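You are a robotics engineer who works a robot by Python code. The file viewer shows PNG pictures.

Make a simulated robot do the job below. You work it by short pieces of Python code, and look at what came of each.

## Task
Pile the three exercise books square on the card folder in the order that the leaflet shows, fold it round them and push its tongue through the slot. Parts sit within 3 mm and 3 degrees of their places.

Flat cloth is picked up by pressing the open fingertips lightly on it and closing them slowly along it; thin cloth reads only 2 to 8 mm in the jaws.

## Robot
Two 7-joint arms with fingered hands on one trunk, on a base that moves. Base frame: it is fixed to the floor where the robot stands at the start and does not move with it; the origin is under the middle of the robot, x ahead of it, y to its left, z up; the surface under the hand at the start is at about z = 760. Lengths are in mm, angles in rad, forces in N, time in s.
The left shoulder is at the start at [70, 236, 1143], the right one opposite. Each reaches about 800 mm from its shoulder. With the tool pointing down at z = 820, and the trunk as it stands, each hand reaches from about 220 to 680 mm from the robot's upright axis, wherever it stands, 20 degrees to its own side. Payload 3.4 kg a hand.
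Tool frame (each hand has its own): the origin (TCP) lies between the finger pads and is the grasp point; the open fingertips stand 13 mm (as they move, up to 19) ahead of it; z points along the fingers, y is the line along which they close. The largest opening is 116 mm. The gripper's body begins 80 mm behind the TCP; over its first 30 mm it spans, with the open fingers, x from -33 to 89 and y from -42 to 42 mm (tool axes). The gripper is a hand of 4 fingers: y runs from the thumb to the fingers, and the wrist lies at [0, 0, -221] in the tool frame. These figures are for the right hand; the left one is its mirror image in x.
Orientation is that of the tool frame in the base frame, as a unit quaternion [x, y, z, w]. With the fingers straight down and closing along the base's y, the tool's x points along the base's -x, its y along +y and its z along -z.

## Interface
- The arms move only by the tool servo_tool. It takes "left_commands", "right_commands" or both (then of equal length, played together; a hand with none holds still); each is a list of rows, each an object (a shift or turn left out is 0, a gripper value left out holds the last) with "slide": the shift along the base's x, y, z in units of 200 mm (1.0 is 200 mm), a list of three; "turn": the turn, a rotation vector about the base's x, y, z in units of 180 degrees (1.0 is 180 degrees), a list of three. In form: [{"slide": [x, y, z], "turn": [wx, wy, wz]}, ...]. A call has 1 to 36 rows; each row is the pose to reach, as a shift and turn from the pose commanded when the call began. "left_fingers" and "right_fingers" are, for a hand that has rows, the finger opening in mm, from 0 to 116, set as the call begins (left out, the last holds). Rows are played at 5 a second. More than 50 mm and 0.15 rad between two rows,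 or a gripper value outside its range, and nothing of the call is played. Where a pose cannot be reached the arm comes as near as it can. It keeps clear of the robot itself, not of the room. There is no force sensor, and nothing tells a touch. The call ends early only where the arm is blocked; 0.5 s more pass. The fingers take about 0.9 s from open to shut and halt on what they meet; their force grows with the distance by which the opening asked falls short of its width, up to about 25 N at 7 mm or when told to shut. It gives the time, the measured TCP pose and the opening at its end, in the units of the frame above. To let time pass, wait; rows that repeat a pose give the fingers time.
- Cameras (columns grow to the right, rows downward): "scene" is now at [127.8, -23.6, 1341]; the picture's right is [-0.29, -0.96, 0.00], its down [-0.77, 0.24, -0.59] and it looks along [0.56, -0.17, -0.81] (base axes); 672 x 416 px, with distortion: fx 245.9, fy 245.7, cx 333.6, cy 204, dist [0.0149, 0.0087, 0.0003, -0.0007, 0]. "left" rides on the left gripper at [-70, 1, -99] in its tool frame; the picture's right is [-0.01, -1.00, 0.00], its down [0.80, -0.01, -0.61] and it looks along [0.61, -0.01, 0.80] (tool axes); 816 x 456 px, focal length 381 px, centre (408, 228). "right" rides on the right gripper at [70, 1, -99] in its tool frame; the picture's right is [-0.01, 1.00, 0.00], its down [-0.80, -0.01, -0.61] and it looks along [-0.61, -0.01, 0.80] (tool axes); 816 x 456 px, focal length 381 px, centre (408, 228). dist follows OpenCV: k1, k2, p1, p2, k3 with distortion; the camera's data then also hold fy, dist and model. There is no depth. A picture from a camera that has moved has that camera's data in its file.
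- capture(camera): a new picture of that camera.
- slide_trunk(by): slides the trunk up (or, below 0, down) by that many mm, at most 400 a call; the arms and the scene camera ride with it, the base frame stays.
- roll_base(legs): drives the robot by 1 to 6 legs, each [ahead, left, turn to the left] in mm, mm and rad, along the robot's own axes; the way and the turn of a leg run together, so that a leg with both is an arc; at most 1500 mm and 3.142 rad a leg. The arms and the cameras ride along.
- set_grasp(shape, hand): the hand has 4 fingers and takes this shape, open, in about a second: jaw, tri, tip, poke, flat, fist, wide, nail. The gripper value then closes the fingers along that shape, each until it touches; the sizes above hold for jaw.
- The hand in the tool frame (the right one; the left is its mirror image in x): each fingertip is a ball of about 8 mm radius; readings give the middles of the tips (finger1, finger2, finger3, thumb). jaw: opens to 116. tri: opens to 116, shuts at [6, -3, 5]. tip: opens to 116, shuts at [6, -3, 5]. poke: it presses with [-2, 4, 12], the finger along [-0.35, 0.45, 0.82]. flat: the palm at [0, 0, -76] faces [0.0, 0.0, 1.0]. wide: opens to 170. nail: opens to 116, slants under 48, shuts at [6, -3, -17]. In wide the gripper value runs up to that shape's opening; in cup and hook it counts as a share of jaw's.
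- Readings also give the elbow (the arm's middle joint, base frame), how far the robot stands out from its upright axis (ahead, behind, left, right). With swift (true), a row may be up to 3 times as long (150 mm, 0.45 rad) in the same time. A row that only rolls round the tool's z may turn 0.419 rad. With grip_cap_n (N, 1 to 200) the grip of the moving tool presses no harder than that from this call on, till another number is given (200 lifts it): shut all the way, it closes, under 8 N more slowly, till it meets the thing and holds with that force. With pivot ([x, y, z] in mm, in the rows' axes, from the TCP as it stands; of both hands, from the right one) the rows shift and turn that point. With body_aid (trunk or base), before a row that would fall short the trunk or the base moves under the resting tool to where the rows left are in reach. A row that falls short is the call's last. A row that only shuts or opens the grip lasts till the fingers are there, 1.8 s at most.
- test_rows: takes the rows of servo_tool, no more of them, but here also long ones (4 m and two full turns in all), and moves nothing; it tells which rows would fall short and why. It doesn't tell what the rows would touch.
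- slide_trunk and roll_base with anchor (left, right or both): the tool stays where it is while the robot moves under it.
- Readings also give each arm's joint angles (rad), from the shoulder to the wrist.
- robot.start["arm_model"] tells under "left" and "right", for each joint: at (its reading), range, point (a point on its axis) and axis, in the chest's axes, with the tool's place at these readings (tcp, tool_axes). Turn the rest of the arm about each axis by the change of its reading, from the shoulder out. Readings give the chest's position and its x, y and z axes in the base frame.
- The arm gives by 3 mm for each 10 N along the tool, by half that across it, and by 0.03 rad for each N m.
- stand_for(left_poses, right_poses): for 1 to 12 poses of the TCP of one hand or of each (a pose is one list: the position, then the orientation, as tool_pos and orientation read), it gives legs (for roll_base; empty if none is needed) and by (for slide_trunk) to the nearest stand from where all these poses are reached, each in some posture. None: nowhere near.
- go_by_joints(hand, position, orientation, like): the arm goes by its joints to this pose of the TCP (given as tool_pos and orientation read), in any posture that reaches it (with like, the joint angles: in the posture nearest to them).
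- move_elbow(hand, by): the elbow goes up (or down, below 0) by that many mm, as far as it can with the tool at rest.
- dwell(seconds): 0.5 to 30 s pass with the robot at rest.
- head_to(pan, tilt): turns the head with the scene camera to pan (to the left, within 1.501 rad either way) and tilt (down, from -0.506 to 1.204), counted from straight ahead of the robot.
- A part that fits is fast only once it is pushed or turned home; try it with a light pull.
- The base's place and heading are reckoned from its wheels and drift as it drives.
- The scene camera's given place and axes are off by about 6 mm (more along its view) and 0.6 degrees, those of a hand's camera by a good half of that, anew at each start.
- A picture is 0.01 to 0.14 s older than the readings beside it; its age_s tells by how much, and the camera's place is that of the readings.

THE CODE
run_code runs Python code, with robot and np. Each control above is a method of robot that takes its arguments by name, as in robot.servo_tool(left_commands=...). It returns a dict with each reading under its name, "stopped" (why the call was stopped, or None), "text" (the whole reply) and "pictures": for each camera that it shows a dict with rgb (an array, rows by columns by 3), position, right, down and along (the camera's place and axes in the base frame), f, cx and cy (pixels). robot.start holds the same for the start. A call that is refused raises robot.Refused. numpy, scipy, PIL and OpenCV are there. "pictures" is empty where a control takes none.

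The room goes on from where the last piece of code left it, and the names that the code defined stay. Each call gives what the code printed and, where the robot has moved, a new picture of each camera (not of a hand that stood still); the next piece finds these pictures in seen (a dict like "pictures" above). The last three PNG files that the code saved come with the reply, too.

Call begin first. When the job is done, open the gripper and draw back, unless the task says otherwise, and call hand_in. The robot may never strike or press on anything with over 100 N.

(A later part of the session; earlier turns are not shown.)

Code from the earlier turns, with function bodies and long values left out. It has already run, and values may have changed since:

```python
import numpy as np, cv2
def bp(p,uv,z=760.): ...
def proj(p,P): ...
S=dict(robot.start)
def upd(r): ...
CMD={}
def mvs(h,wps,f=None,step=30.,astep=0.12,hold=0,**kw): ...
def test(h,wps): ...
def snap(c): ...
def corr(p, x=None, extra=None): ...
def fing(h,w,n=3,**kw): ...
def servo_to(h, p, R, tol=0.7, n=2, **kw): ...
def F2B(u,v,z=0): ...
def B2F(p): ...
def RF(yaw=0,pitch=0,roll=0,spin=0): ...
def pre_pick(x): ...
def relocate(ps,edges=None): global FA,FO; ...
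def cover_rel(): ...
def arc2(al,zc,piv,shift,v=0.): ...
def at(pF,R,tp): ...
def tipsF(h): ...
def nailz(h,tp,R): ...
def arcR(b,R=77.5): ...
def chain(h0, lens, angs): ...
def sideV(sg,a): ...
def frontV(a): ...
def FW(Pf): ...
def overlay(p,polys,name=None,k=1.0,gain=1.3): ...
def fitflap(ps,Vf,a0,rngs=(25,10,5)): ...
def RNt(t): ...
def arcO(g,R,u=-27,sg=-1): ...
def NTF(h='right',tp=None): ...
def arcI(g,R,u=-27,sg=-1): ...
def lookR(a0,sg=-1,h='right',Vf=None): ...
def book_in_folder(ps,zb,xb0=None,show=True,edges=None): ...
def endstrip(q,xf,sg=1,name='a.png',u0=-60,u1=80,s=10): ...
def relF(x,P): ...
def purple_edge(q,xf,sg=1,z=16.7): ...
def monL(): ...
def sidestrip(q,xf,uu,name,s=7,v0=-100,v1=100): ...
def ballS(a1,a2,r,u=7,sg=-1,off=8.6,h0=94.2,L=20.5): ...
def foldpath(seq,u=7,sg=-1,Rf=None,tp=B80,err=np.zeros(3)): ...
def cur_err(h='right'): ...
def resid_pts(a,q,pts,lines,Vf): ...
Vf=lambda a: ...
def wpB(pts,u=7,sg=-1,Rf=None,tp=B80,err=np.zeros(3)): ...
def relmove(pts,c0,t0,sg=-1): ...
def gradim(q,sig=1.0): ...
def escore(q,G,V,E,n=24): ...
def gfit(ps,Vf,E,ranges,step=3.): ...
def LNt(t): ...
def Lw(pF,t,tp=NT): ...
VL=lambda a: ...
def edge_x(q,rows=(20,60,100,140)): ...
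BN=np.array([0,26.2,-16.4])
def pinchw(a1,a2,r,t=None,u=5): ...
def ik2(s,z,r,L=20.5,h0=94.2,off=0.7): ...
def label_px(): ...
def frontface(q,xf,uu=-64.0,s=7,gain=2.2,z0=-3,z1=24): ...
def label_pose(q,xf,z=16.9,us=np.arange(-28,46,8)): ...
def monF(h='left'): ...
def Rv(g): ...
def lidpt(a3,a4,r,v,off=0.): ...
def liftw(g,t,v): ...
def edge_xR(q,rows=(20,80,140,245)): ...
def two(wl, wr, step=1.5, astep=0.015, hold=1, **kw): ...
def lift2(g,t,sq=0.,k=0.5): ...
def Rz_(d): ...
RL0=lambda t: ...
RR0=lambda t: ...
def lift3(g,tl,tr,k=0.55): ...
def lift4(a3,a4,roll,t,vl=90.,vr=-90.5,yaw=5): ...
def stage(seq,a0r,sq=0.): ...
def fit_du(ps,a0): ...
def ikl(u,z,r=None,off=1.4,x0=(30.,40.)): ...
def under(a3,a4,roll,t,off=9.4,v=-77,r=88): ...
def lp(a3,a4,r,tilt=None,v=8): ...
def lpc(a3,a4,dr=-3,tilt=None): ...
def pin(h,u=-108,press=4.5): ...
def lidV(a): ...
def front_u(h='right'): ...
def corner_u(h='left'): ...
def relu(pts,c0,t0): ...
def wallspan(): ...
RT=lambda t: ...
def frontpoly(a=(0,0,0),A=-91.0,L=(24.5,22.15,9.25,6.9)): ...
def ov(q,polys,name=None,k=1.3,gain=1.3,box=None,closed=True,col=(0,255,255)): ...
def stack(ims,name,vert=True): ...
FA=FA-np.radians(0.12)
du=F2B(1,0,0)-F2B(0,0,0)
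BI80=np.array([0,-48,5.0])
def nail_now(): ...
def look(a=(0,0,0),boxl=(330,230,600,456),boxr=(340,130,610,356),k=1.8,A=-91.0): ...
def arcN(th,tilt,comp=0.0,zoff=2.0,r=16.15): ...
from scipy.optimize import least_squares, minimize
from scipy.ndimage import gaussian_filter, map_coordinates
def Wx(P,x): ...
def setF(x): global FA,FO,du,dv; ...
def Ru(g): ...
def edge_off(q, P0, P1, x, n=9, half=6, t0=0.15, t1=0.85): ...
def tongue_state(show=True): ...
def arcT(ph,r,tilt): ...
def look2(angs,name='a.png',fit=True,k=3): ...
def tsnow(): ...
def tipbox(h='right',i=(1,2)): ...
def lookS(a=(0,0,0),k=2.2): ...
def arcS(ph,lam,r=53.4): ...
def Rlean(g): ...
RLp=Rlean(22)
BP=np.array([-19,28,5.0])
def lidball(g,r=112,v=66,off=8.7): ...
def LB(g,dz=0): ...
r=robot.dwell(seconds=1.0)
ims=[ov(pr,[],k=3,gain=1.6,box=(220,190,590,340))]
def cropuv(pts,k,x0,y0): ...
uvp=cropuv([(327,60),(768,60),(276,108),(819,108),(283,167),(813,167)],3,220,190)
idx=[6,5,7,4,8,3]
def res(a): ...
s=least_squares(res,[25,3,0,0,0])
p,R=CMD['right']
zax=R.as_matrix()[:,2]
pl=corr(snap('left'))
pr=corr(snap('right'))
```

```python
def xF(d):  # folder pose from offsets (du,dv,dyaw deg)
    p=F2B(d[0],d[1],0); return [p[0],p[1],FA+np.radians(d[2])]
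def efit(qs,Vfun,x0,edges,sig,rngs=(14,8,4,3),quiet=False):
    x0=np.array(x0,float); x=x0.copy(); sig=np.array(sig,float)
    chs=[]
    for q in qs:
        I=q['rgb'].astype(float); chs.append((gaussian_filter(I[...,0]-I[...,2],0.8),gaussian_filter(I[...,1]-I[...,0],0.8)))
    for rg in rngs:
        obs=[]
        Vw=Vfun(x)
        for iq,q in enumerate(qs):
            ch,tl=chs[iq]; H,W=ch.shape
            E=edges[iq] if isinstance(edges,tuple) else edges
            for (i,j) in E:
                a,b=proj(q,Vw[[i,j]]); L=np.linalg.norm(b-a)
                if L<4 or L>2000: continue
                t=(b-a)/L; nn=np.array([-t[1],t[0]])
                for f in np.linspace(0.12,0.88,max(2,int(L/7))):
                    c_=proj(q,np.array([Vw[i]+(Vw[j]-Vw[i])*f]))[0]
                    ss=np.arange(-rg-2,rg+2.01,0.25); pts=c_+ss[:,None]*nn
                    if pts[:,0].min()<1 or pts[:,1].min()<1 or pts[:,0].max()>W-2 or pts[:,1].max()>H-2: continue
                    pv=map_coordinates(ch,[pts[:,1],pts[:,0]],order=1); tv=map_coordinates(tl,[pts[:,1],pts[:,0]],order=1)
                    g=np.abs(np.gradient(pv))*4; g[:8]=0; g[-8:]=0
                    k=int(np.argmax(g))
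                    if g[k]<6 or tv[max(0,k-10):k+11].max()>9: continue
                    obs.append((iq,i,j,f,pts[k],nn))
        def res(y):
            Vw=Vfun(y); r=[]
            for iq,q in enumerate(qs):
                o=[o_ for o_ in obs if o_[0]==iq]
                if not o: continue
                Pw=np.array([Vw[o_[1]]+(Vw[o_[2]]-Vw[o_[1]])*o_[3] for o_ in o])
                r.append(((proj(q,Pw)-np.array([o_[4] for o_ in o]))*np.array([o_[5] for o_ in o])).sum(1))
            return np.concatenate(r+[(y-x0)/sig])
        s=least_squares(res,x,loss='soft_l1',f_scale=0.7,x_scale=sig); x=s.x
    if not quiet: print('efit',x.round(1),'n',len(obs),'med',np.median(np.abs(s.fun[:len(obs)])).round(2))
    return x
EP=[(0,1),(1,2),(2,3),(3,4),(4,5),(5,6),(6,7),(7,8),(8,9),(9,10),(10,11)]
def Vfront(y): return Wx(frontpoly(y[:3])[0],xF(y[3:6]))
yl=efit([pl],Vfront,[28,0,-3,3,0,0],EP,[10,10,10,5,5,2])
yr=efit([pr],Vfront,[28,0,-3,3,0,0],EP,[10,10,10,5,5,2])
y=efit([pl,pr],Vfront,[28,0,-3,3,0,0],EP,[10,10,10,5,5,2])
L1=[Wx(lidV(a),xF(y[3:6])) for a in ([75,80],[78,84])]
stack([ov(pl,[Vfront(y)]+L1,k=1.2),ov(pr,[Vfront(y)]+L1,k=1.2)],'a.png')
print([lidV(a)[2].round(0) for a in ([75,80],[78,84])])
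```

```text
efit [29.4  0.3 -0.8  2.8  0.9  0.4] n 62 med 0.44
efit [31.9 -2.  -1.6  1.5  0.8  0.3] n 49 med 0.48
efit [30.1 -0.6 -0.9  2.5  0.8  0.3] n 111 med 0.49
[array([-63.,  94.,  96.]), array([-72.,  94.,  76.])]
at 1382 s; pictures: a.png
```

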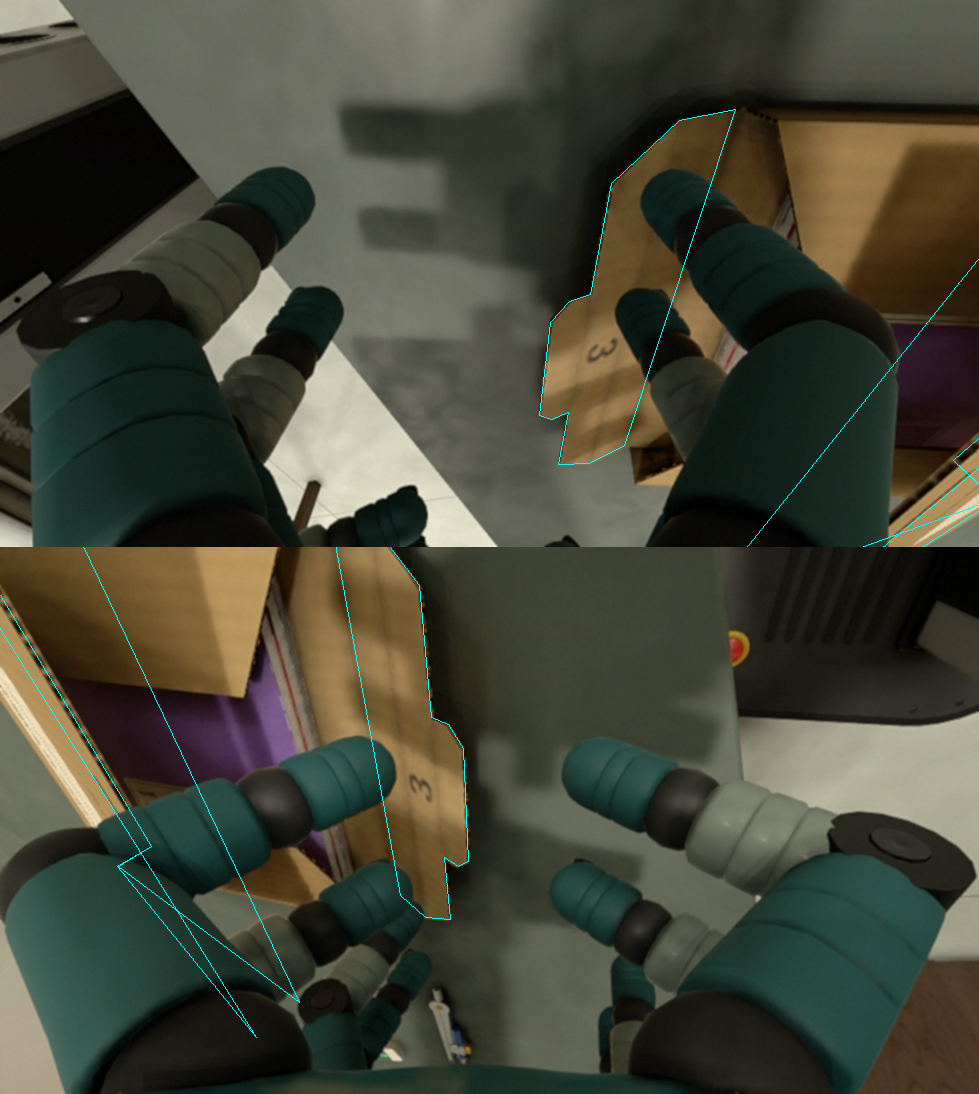

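```python
setF(xF([2.3,0.8,0.3]))
RC=Ru(-1.0)*RT(22)
def ballR(u,z,v=-32,R=None): return at((u,v,z),RC if R is None else R,BN)
print(test('right',[ballR(-165,45),ballR(-160,12),ballR(-152,9),ballR(-137,15)]))
mvs('right',[ballR(-166,45),ballR(-163,22),ballR(-160,12)],step=6,astep=0.06,hold=1,quiet=True)
servo_to('right',*ballR(-160,12),n=1)
mvs('right',[(CMD['right'][0]+du*8+np.array([0,0,-2.0]),RC)],step=2,hold=1,quiet=True)
print(tipsF('right'))
RL=RT(-3)
def lipball(a,r=32,v=63,dz=0):
    t=np.radians(a); return at((-91-r*np.cos(t)+8.7*np.sin(t),v,r*np.sin(t)+8.7*np.cos(t)+dz),RL,BI80)
mvs('left',[lipball(40)],step=6,hold=1,quiet=True); servo_to('left',*lipball(40),n=1)
eL=CMD['left'][0]-lipball(40)[0]
print(tipsF('left'),eL)
pl=corr(snap('left')); pr=corr(snap('right'))
stack([ov(pl,[Vfront([30,0,-1,0,0,0])],k=1.2),ov(pr,[Vfront([30,0,-1,0,0,0])],k=1.2)],'a.png')
```

```text
every row is in reach
right fingertips at the last pose, as now bent (base frame): [[414.0, 116.0, 775.0], [436.0, 147.0, 774.0], [475.0, 120.0, 794.0], [454.0, 88.0, 794.0]]
right at [432.8 127.2 767.3] err [-0.  -0.3 -0.3] [0.06 0.13 0.29] w 39.9
[[-149.416  -49.659   10.274]
 [-150.869  -12.364   10.072]
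 [-102.612  -11.192   28.341]
 [-101.892  -50.377   29.356]]
left at [465.  222.9 794.7] err [ 0.4  1.5 -1. ] [-0.02 -0.28  0.03] w 80.5
[[-206.332   83.021   30.67 ]
 [-205.496   46.021   30.837]
 [-110.492   45.389   26.546]
 [-109.826   83.99    26.41 ]] [ 0.998  4.12  -0.661]
at 1390 s; pictures: scene, right, left, a.png
```

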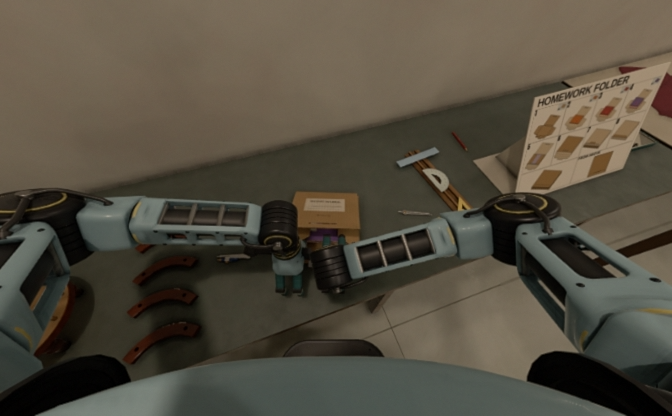

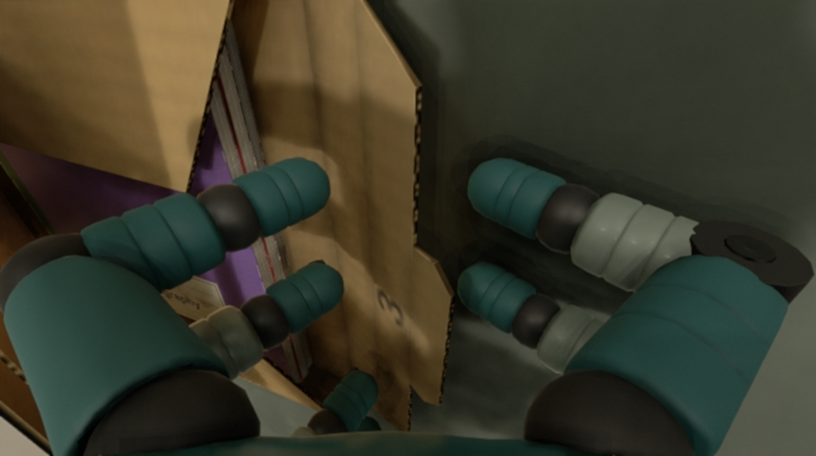

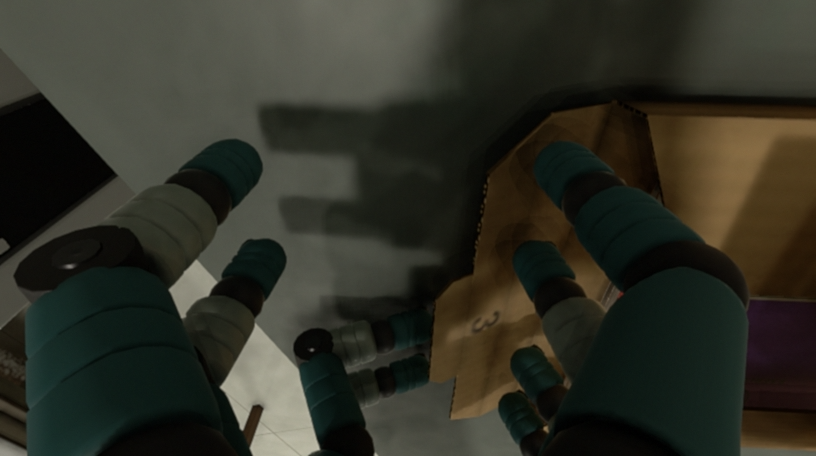

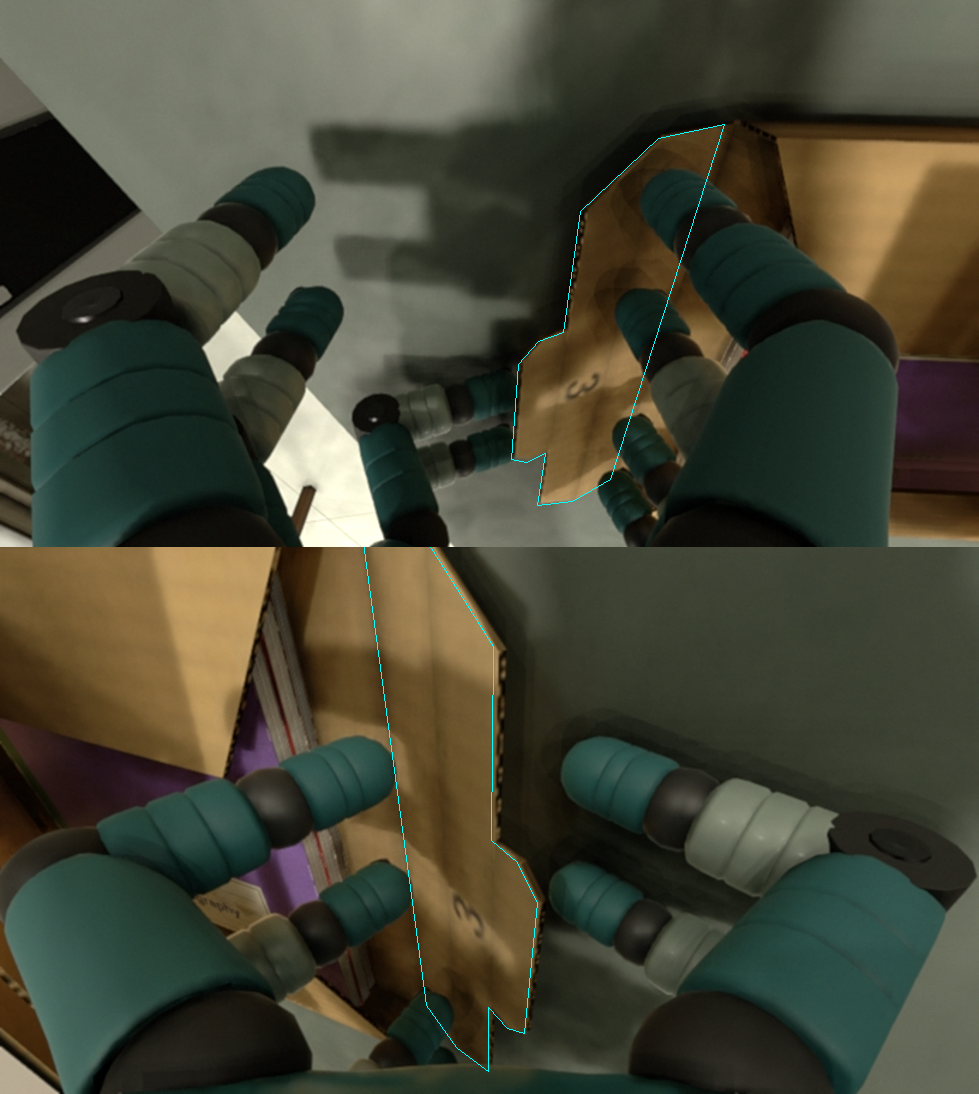

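```python
def LL(a,dz=0): p,R=lipball(a,dz=dz); return (p+eL*np.array([1,1,0])*0.7,R)
def state(y0,name='a.png',sig=(8,8,15,4,3,1.5),k=2.6,fit=True,boxl=(370,170,630,440),boxr=(320,160,580,430)):
    global pl,pr
    pl=corr(snap('left')); pr=corr(snap('right'))
    y=efit([pl,pr],Vfront,y0,EP,sig) if fit else np.array(y0,float)
    stack([ov(pl,[Vfront(y)],k=k,box=boxl,gain=1.7),ov(pr,[Vfront(y)],k=k,box=boxr,gain=1.7)],name,vert=False)
    return y
mvs('left',[LL(30),LL(22),LL(15),LL(8)],step=1.2,hold=1,quiet=True)
print(tipsF('left')[2:],tipsF('right')[1])
y=state([8,4,32,0,0,0])
```

```text
[[-119.771   43.293   15.577]
 [-120.78    81.491   16.015]] [-150.067  -12.489    7.919]
efit [15.3  0.4  6.4 -0.4 -1.  -0.5] n 118 med 0.79
at 1394 s; pictures: scene, left, a.png
```

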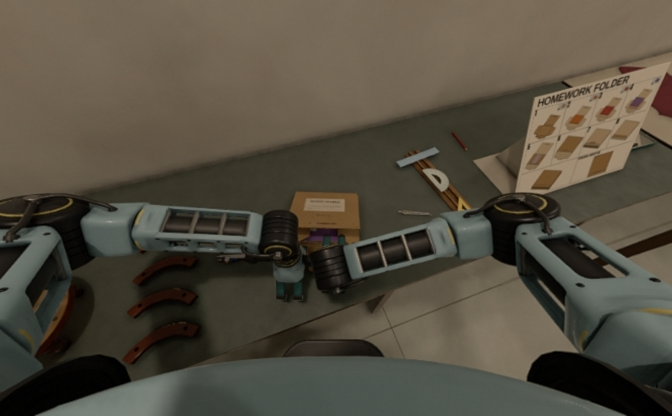

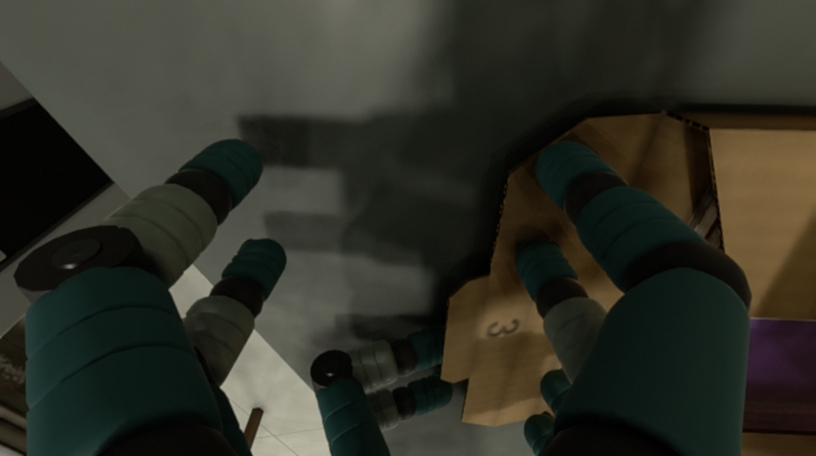

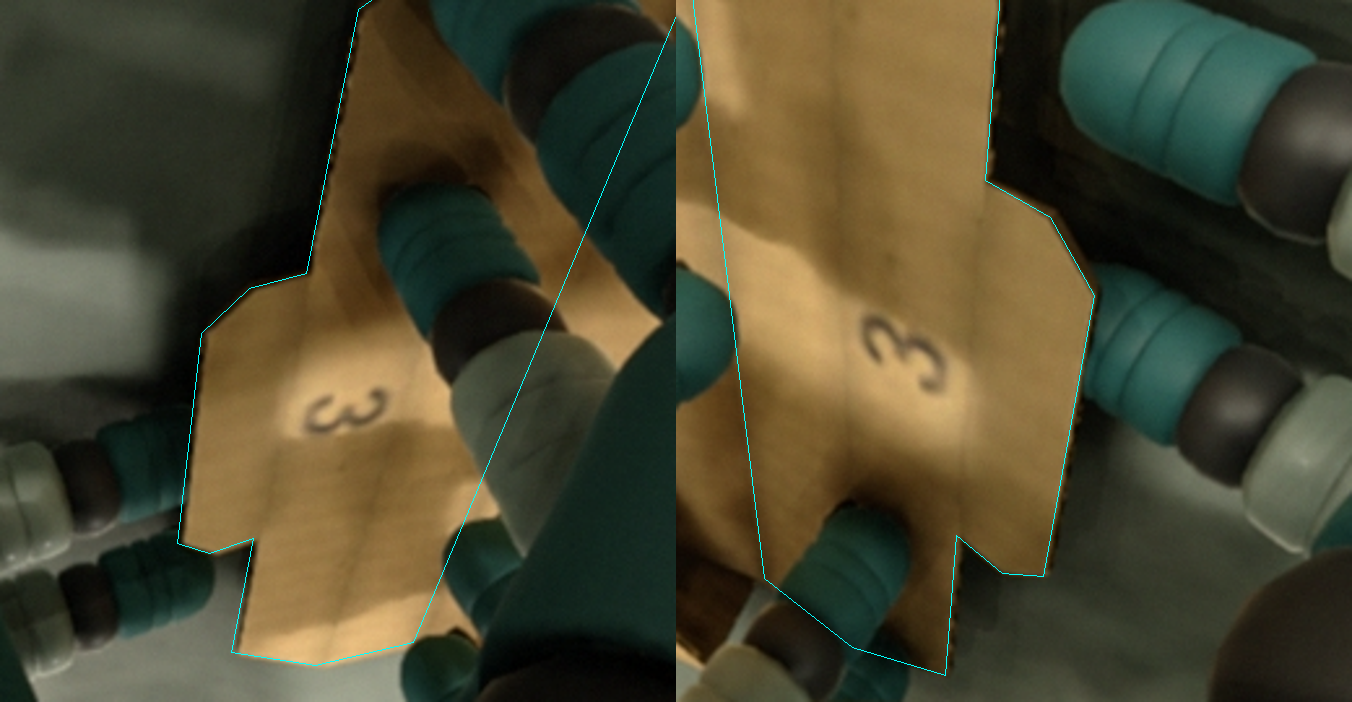

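```python
mvs('left',[LL(3),LL(0,-1.5)],step=0.8,hold=1,quiet=True)
print(tipsF('left')[2:],tipsF('right')[1])
y=state([6,2,35,0,-1,-0.5],name='a.png')
mvs('left',[LL(0,-5.5)],step=0.8,hold=1,quiet=True)
print(tipsF('left')[2:],tipsF('right')[1])
y=state([1,0,60,y[3],y[4],y[5]],name='b.png')
```

```text
[[-123.351   44.344   11.472]
 [-123.369   82.944   10.756]] [-151.603  -13.269    7.97 ]
efit [ 8.8  6.1 15.2  0.4 -2.7 -1.1] n 107 med 1.16
[[-120.505   43.547   10.753]
 [-120.964   80.947    9.754]] [-151.768  -13.407    8.179]
efit [ 3.1 10.1 28.1 -0.4 -0.7 -0.1] n 113 med 0.35
at 1398 s; pictures: scene, left, a.png, b.png
```

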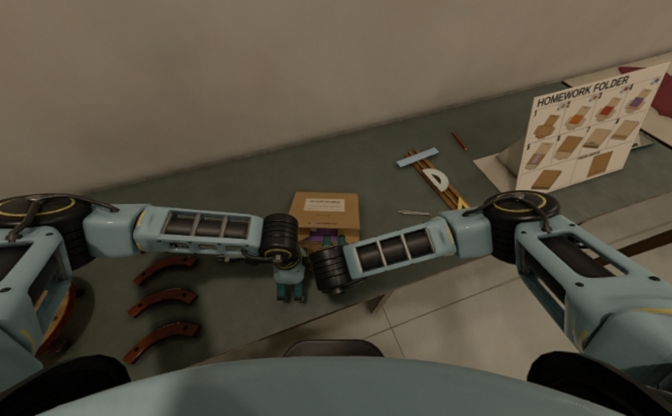

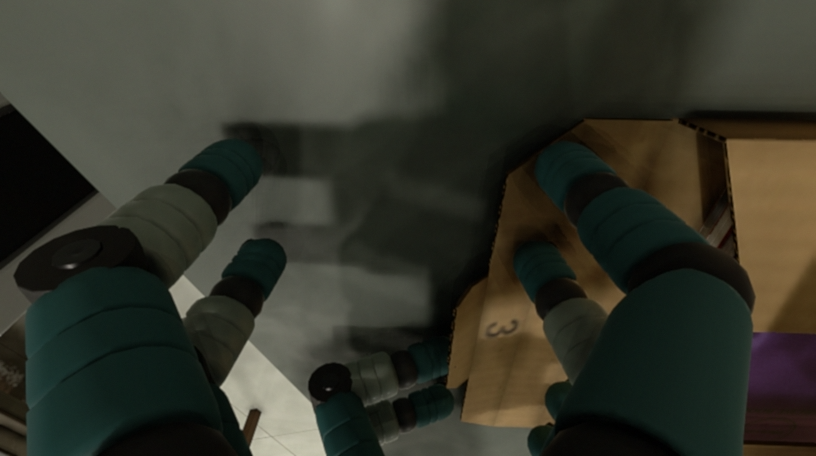

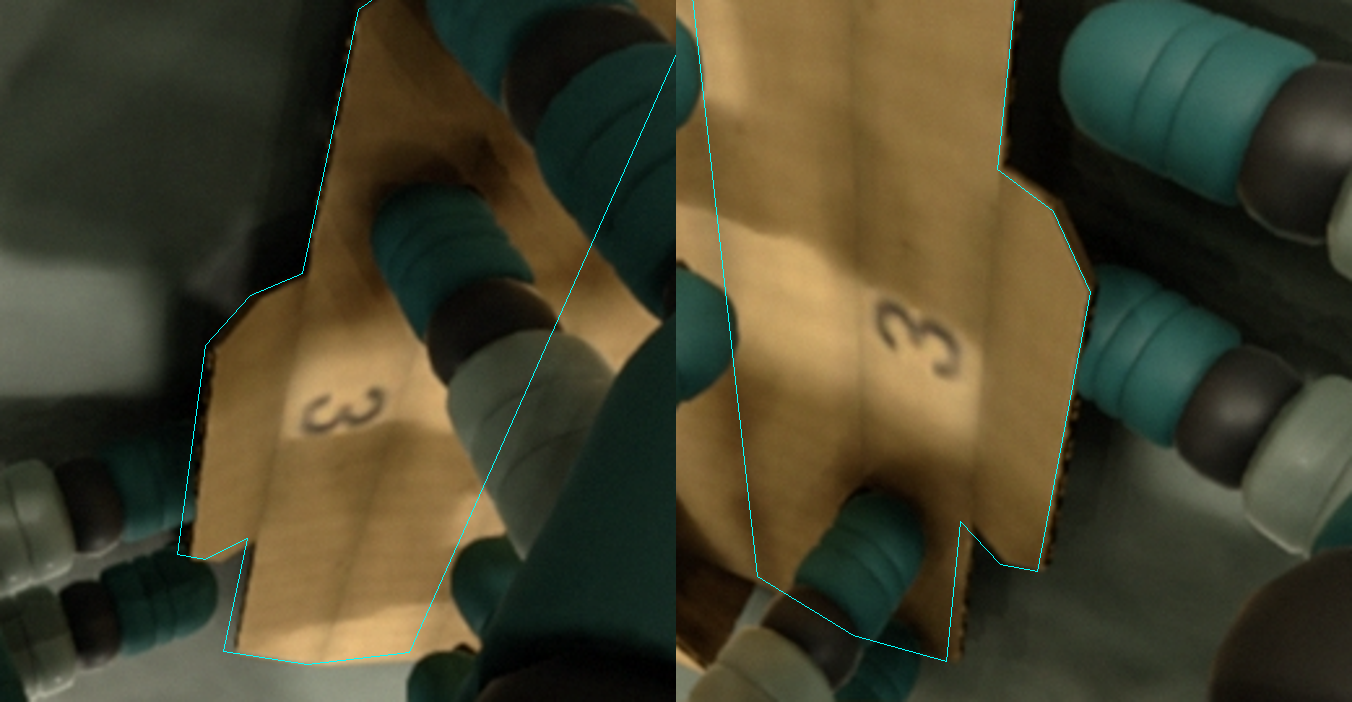

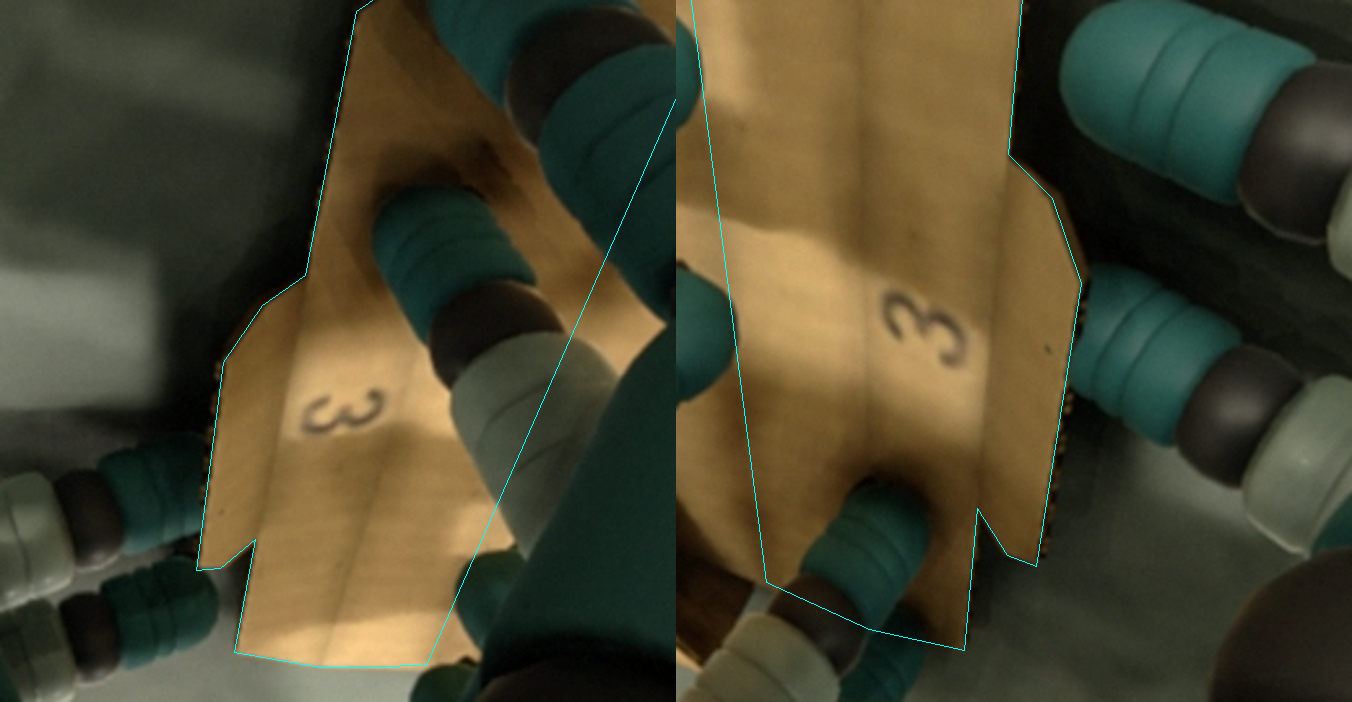

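```python
mvs('left',[LL(0,-8)],step=1,hold=0,quiet=True)
cB,_=CMD['right']; bB=B2F(cB+RC.apply(BN)); print('cmd ball',bB)
def RB(u,z): return (cB+du*(u-bB[0])+np.array([0,0,z-bB[2]]),RC)
mvs('right',[RB(-149.5,12.0),RB(-147,14)],step=0.7,hold=1,quiet=True)
print(tipsF('left')[2:],tipsF('right')[1])
y=state([1,6,60,y[3],y[4],y[5]],name='a.png')
mvs('right',[RB(-143,15.5)],step=0.7,hold=1,quiet=True)
print(tipsF('left')[2:],tipsF('right')[1])
y=state([1,y[1],y[2]+17,y[3],y[4],y[5]],name='b.png')
```

```text
cmd ball [-148.953  -31.069   10.81 ]
[[-122.233   43.579    8.132]
 [-122.132   81.08     7.808]] [-151.075  -14.023   12.183]
efit [-0.2 16.3 42.3  0.2 -0.3 -0.2] n 103 med 0.49
[[-122.459   43.536    8.121]
 [-121.754   81.638    8.018]] [-147.015  -13.817   12.416]
efit [ 0.4 13.9 60.6  0.1 -0.4 -0.3] n 86 med 0.5
at 1403 s; pictures: scene, right, a.png, b.png
```

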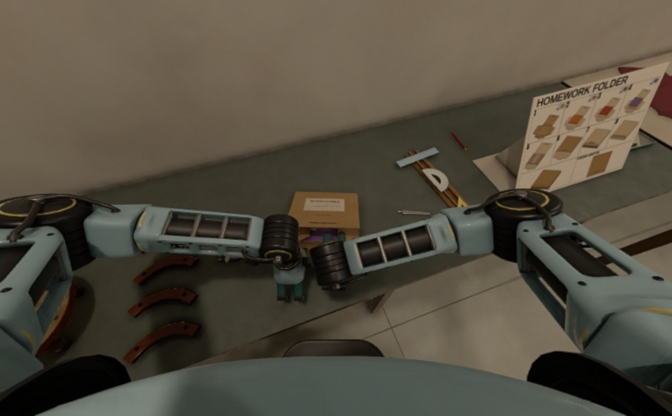

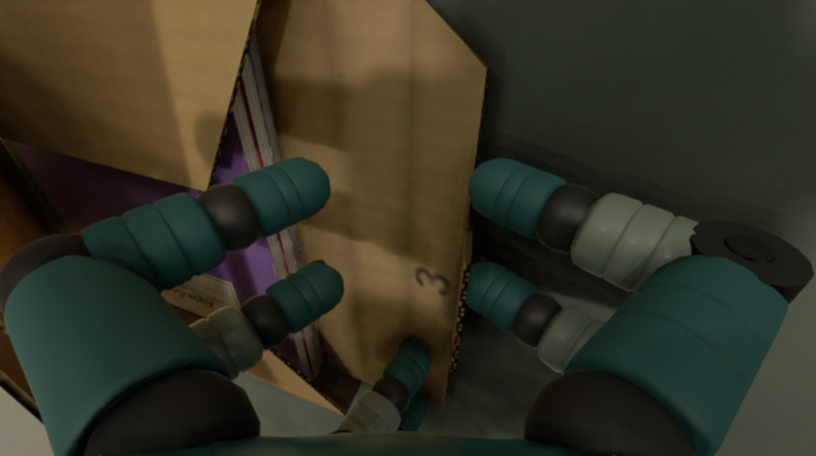

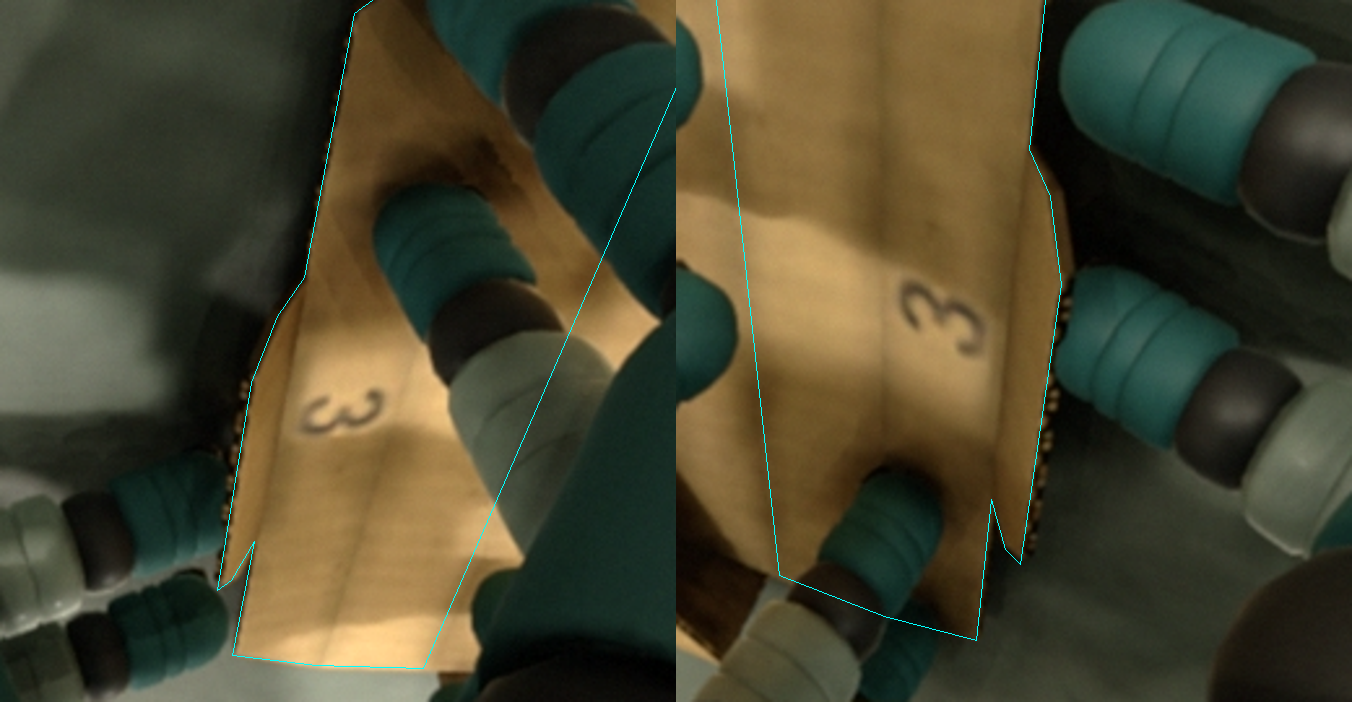

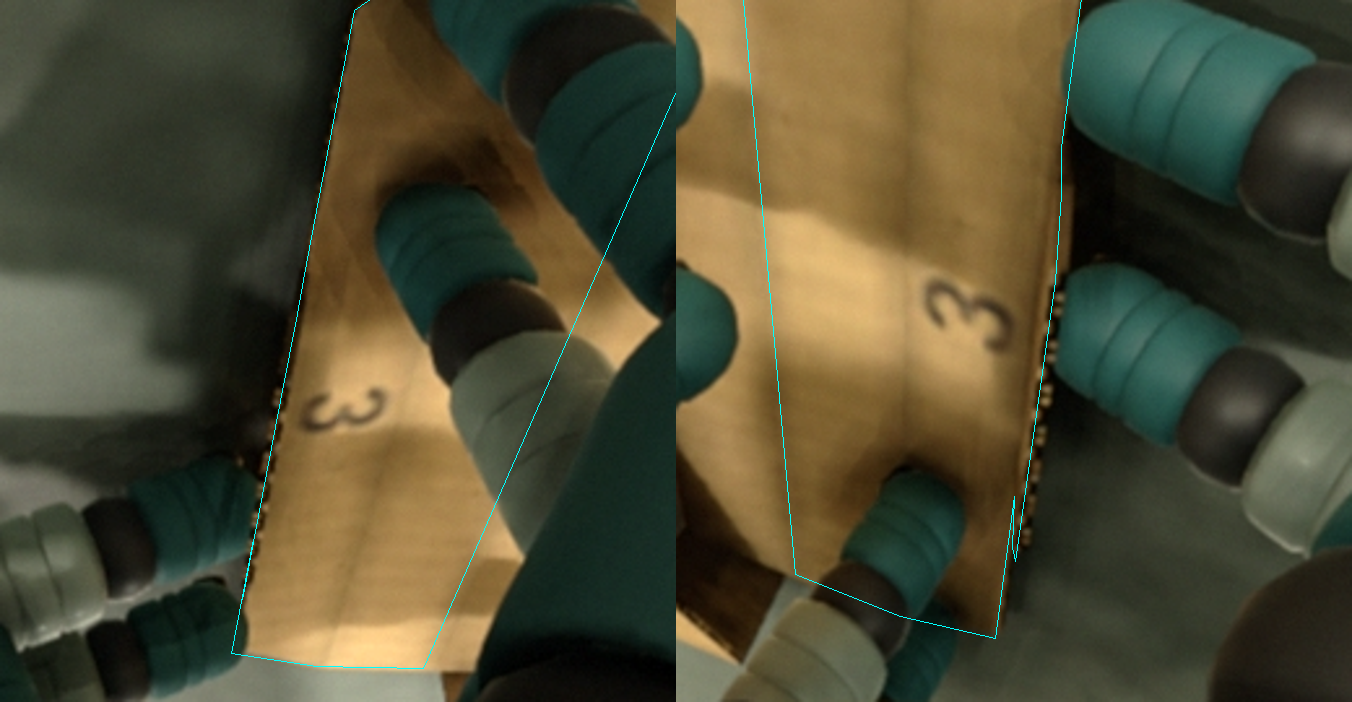

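```python
mvs('right',[RB(-141.5,19),RB(-139.5,20)],step=0.7,hold=1,quiet=True)
print(tipsF('left')[2:],tipsF('right')[:2])
y=state([0,14,82,y[3],y[4],y[5]],name='a.png')
mvs('right',[RB(-135.5,19.5)],step=0.7,hold=1,quiet=True)
print(tipsF('left')[2:],tipsF('right')[:2])
y=state([0,y[1],y[2]+18,y[3],y[4],y[5]],name='b.png')
```

```text
[[-122.192   43.493    7.919]
 [-121.486   81.595    7.849]] [[-141.89   -50.498   18.782]
 [-142.441  -12.103   18.216]]
efit [ 0.4  4.5 91.9  1.5  0.7  0.4] n 77 med 0.3
[[-122.175   43.473    8.013]
 [-121.471   81.574    7.807]] [[-138.142  -51.283   18.076]
 [-139.761  -13.5     16.946]]
efit [ -0.4   3.8 107.7   1.    1.3   0.4] n 76 med 0.27
at 1407 s; pictures: scene, right, a.png, b.png
```

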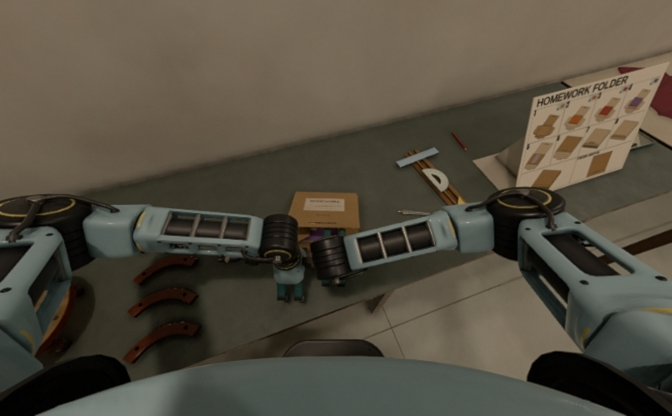

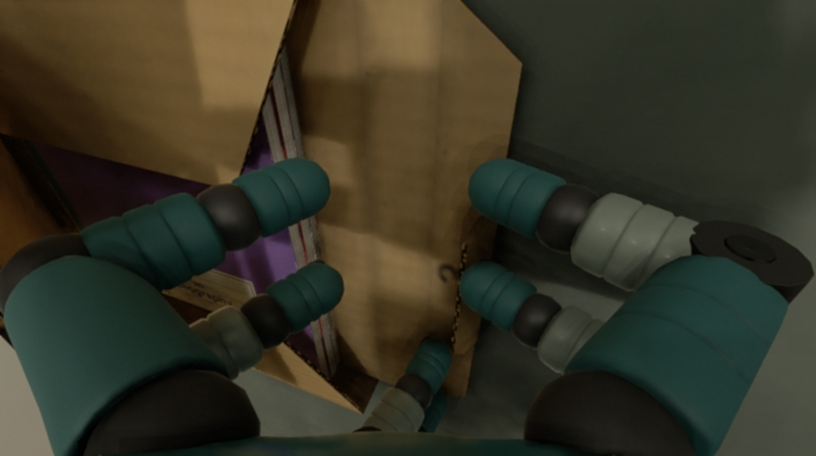

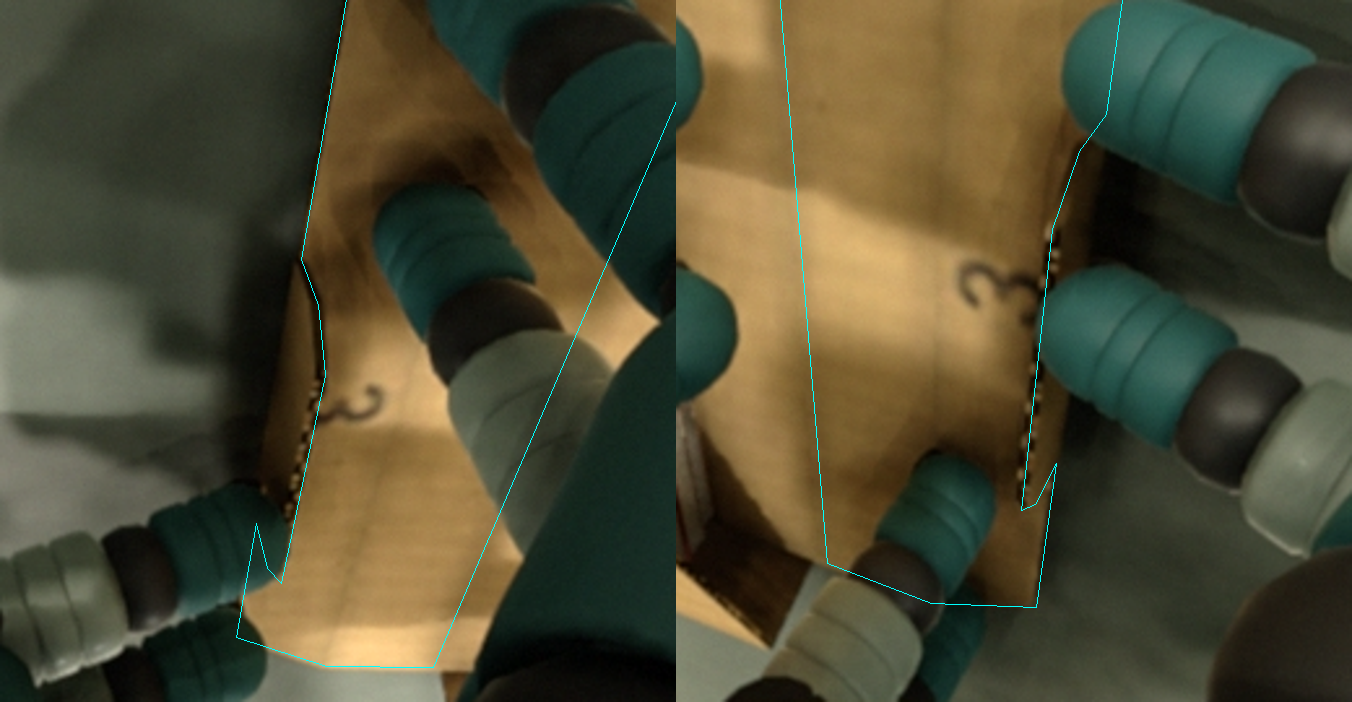

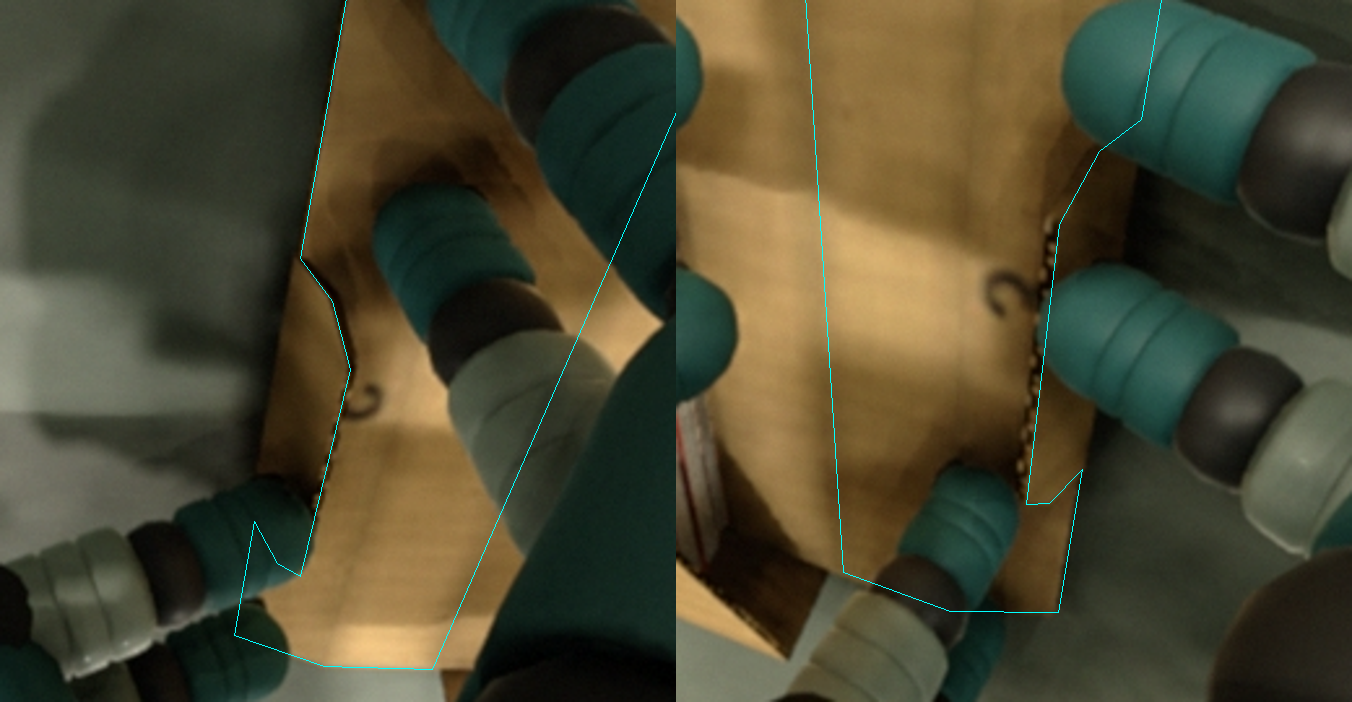

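```python
robot.dwell(seconds=10)
mvs('right',[RB(-142,20),RB(-154,20)],step=1.5,hold=1,quiet=True)
print(tipsF('left')[2:],tipsF('right')[:2])
y=state([0,2,88,y[3],y[4],y[5]],name='a.png')
```

```text
[[-122.675   42.986    8.022]
 [-121.799   81.084    7.916]] [[-155.408  -51.772   19.7  ]
 [-156.017  -14.589   18.159]]
efit [ 5.6 -6.3 86.   0.1 -1.1 -0.7] n 84 med 0.51
at 1420 s; pictures: scene, right, a.png
```

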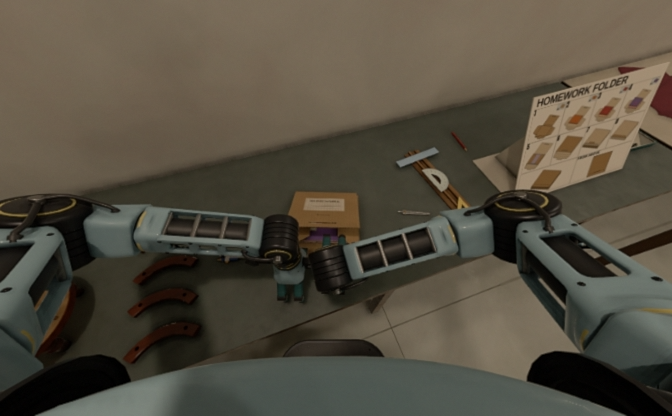

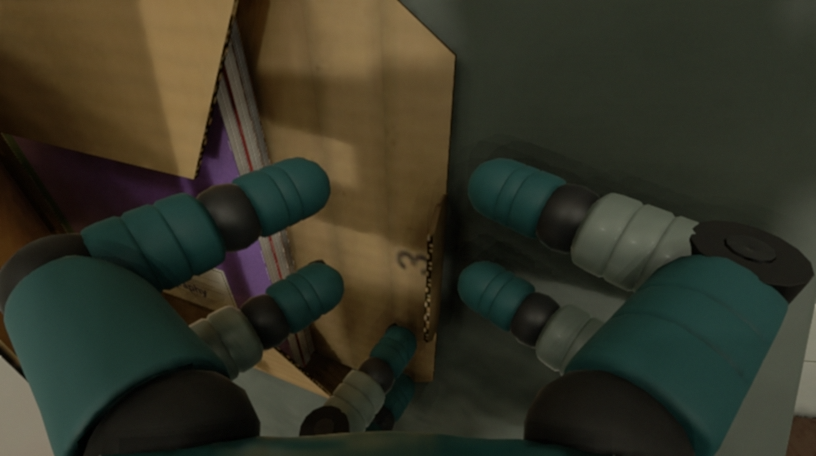

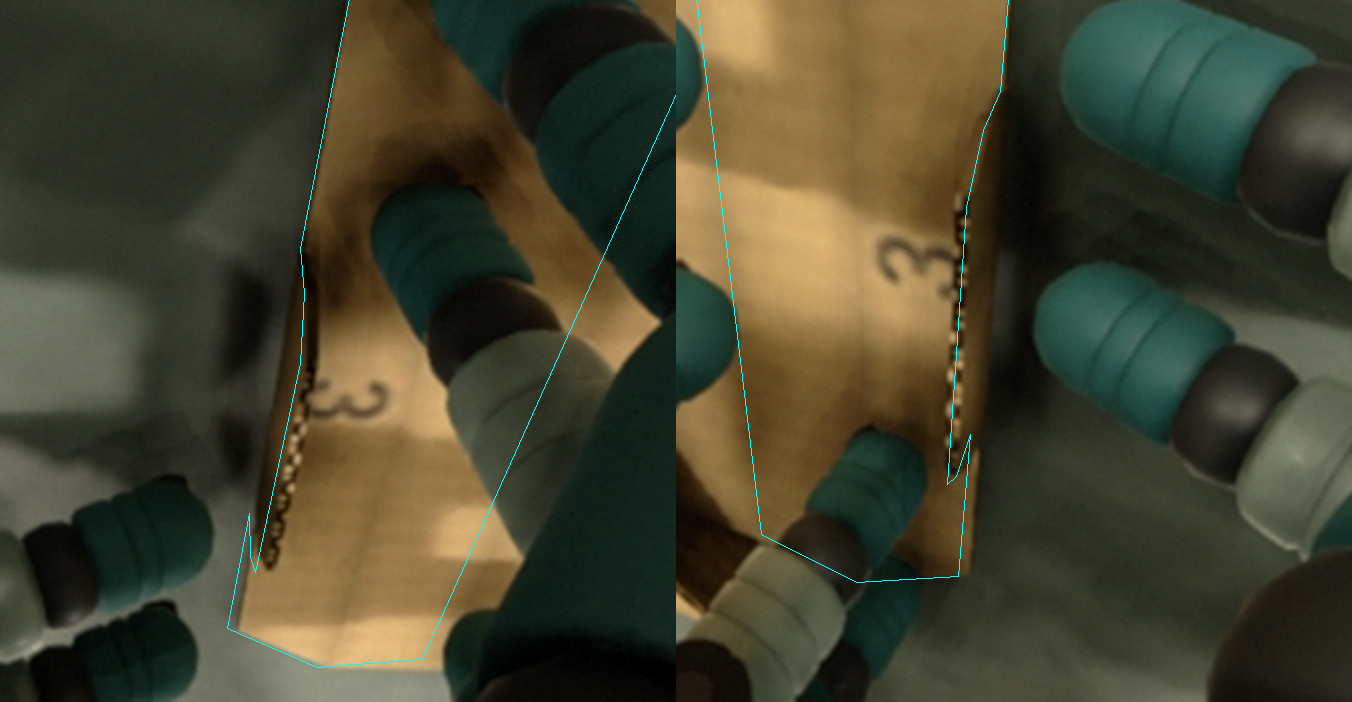

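```python
mvs('left',[LL(0,-1),LL(10,1),LL(25,2),LL(38,3)],step=2.5,hold=1,quiet=True)
mvs('right',[RB(-160,14)],step=3,hold=1,quiet=True)
print(tipsF('left')[2:],tipsF('right')[:2])
y=state([16,3,90,0.5,0,0],name='a.png',sig=(8,8,8,3,3,1))
```

```text
[[-110.946   44.963   28.662]
 [-111.25    83.063   29.074]] [[-160.183  -51.056   13.624]
 [-160.772  -13.877   11.984]]
efit [ 8.9 -5.6 64.7  1.   1.2  0.1] n 103 med 0.47
at 1425 s; pictures: scene, right, left, a.png
```

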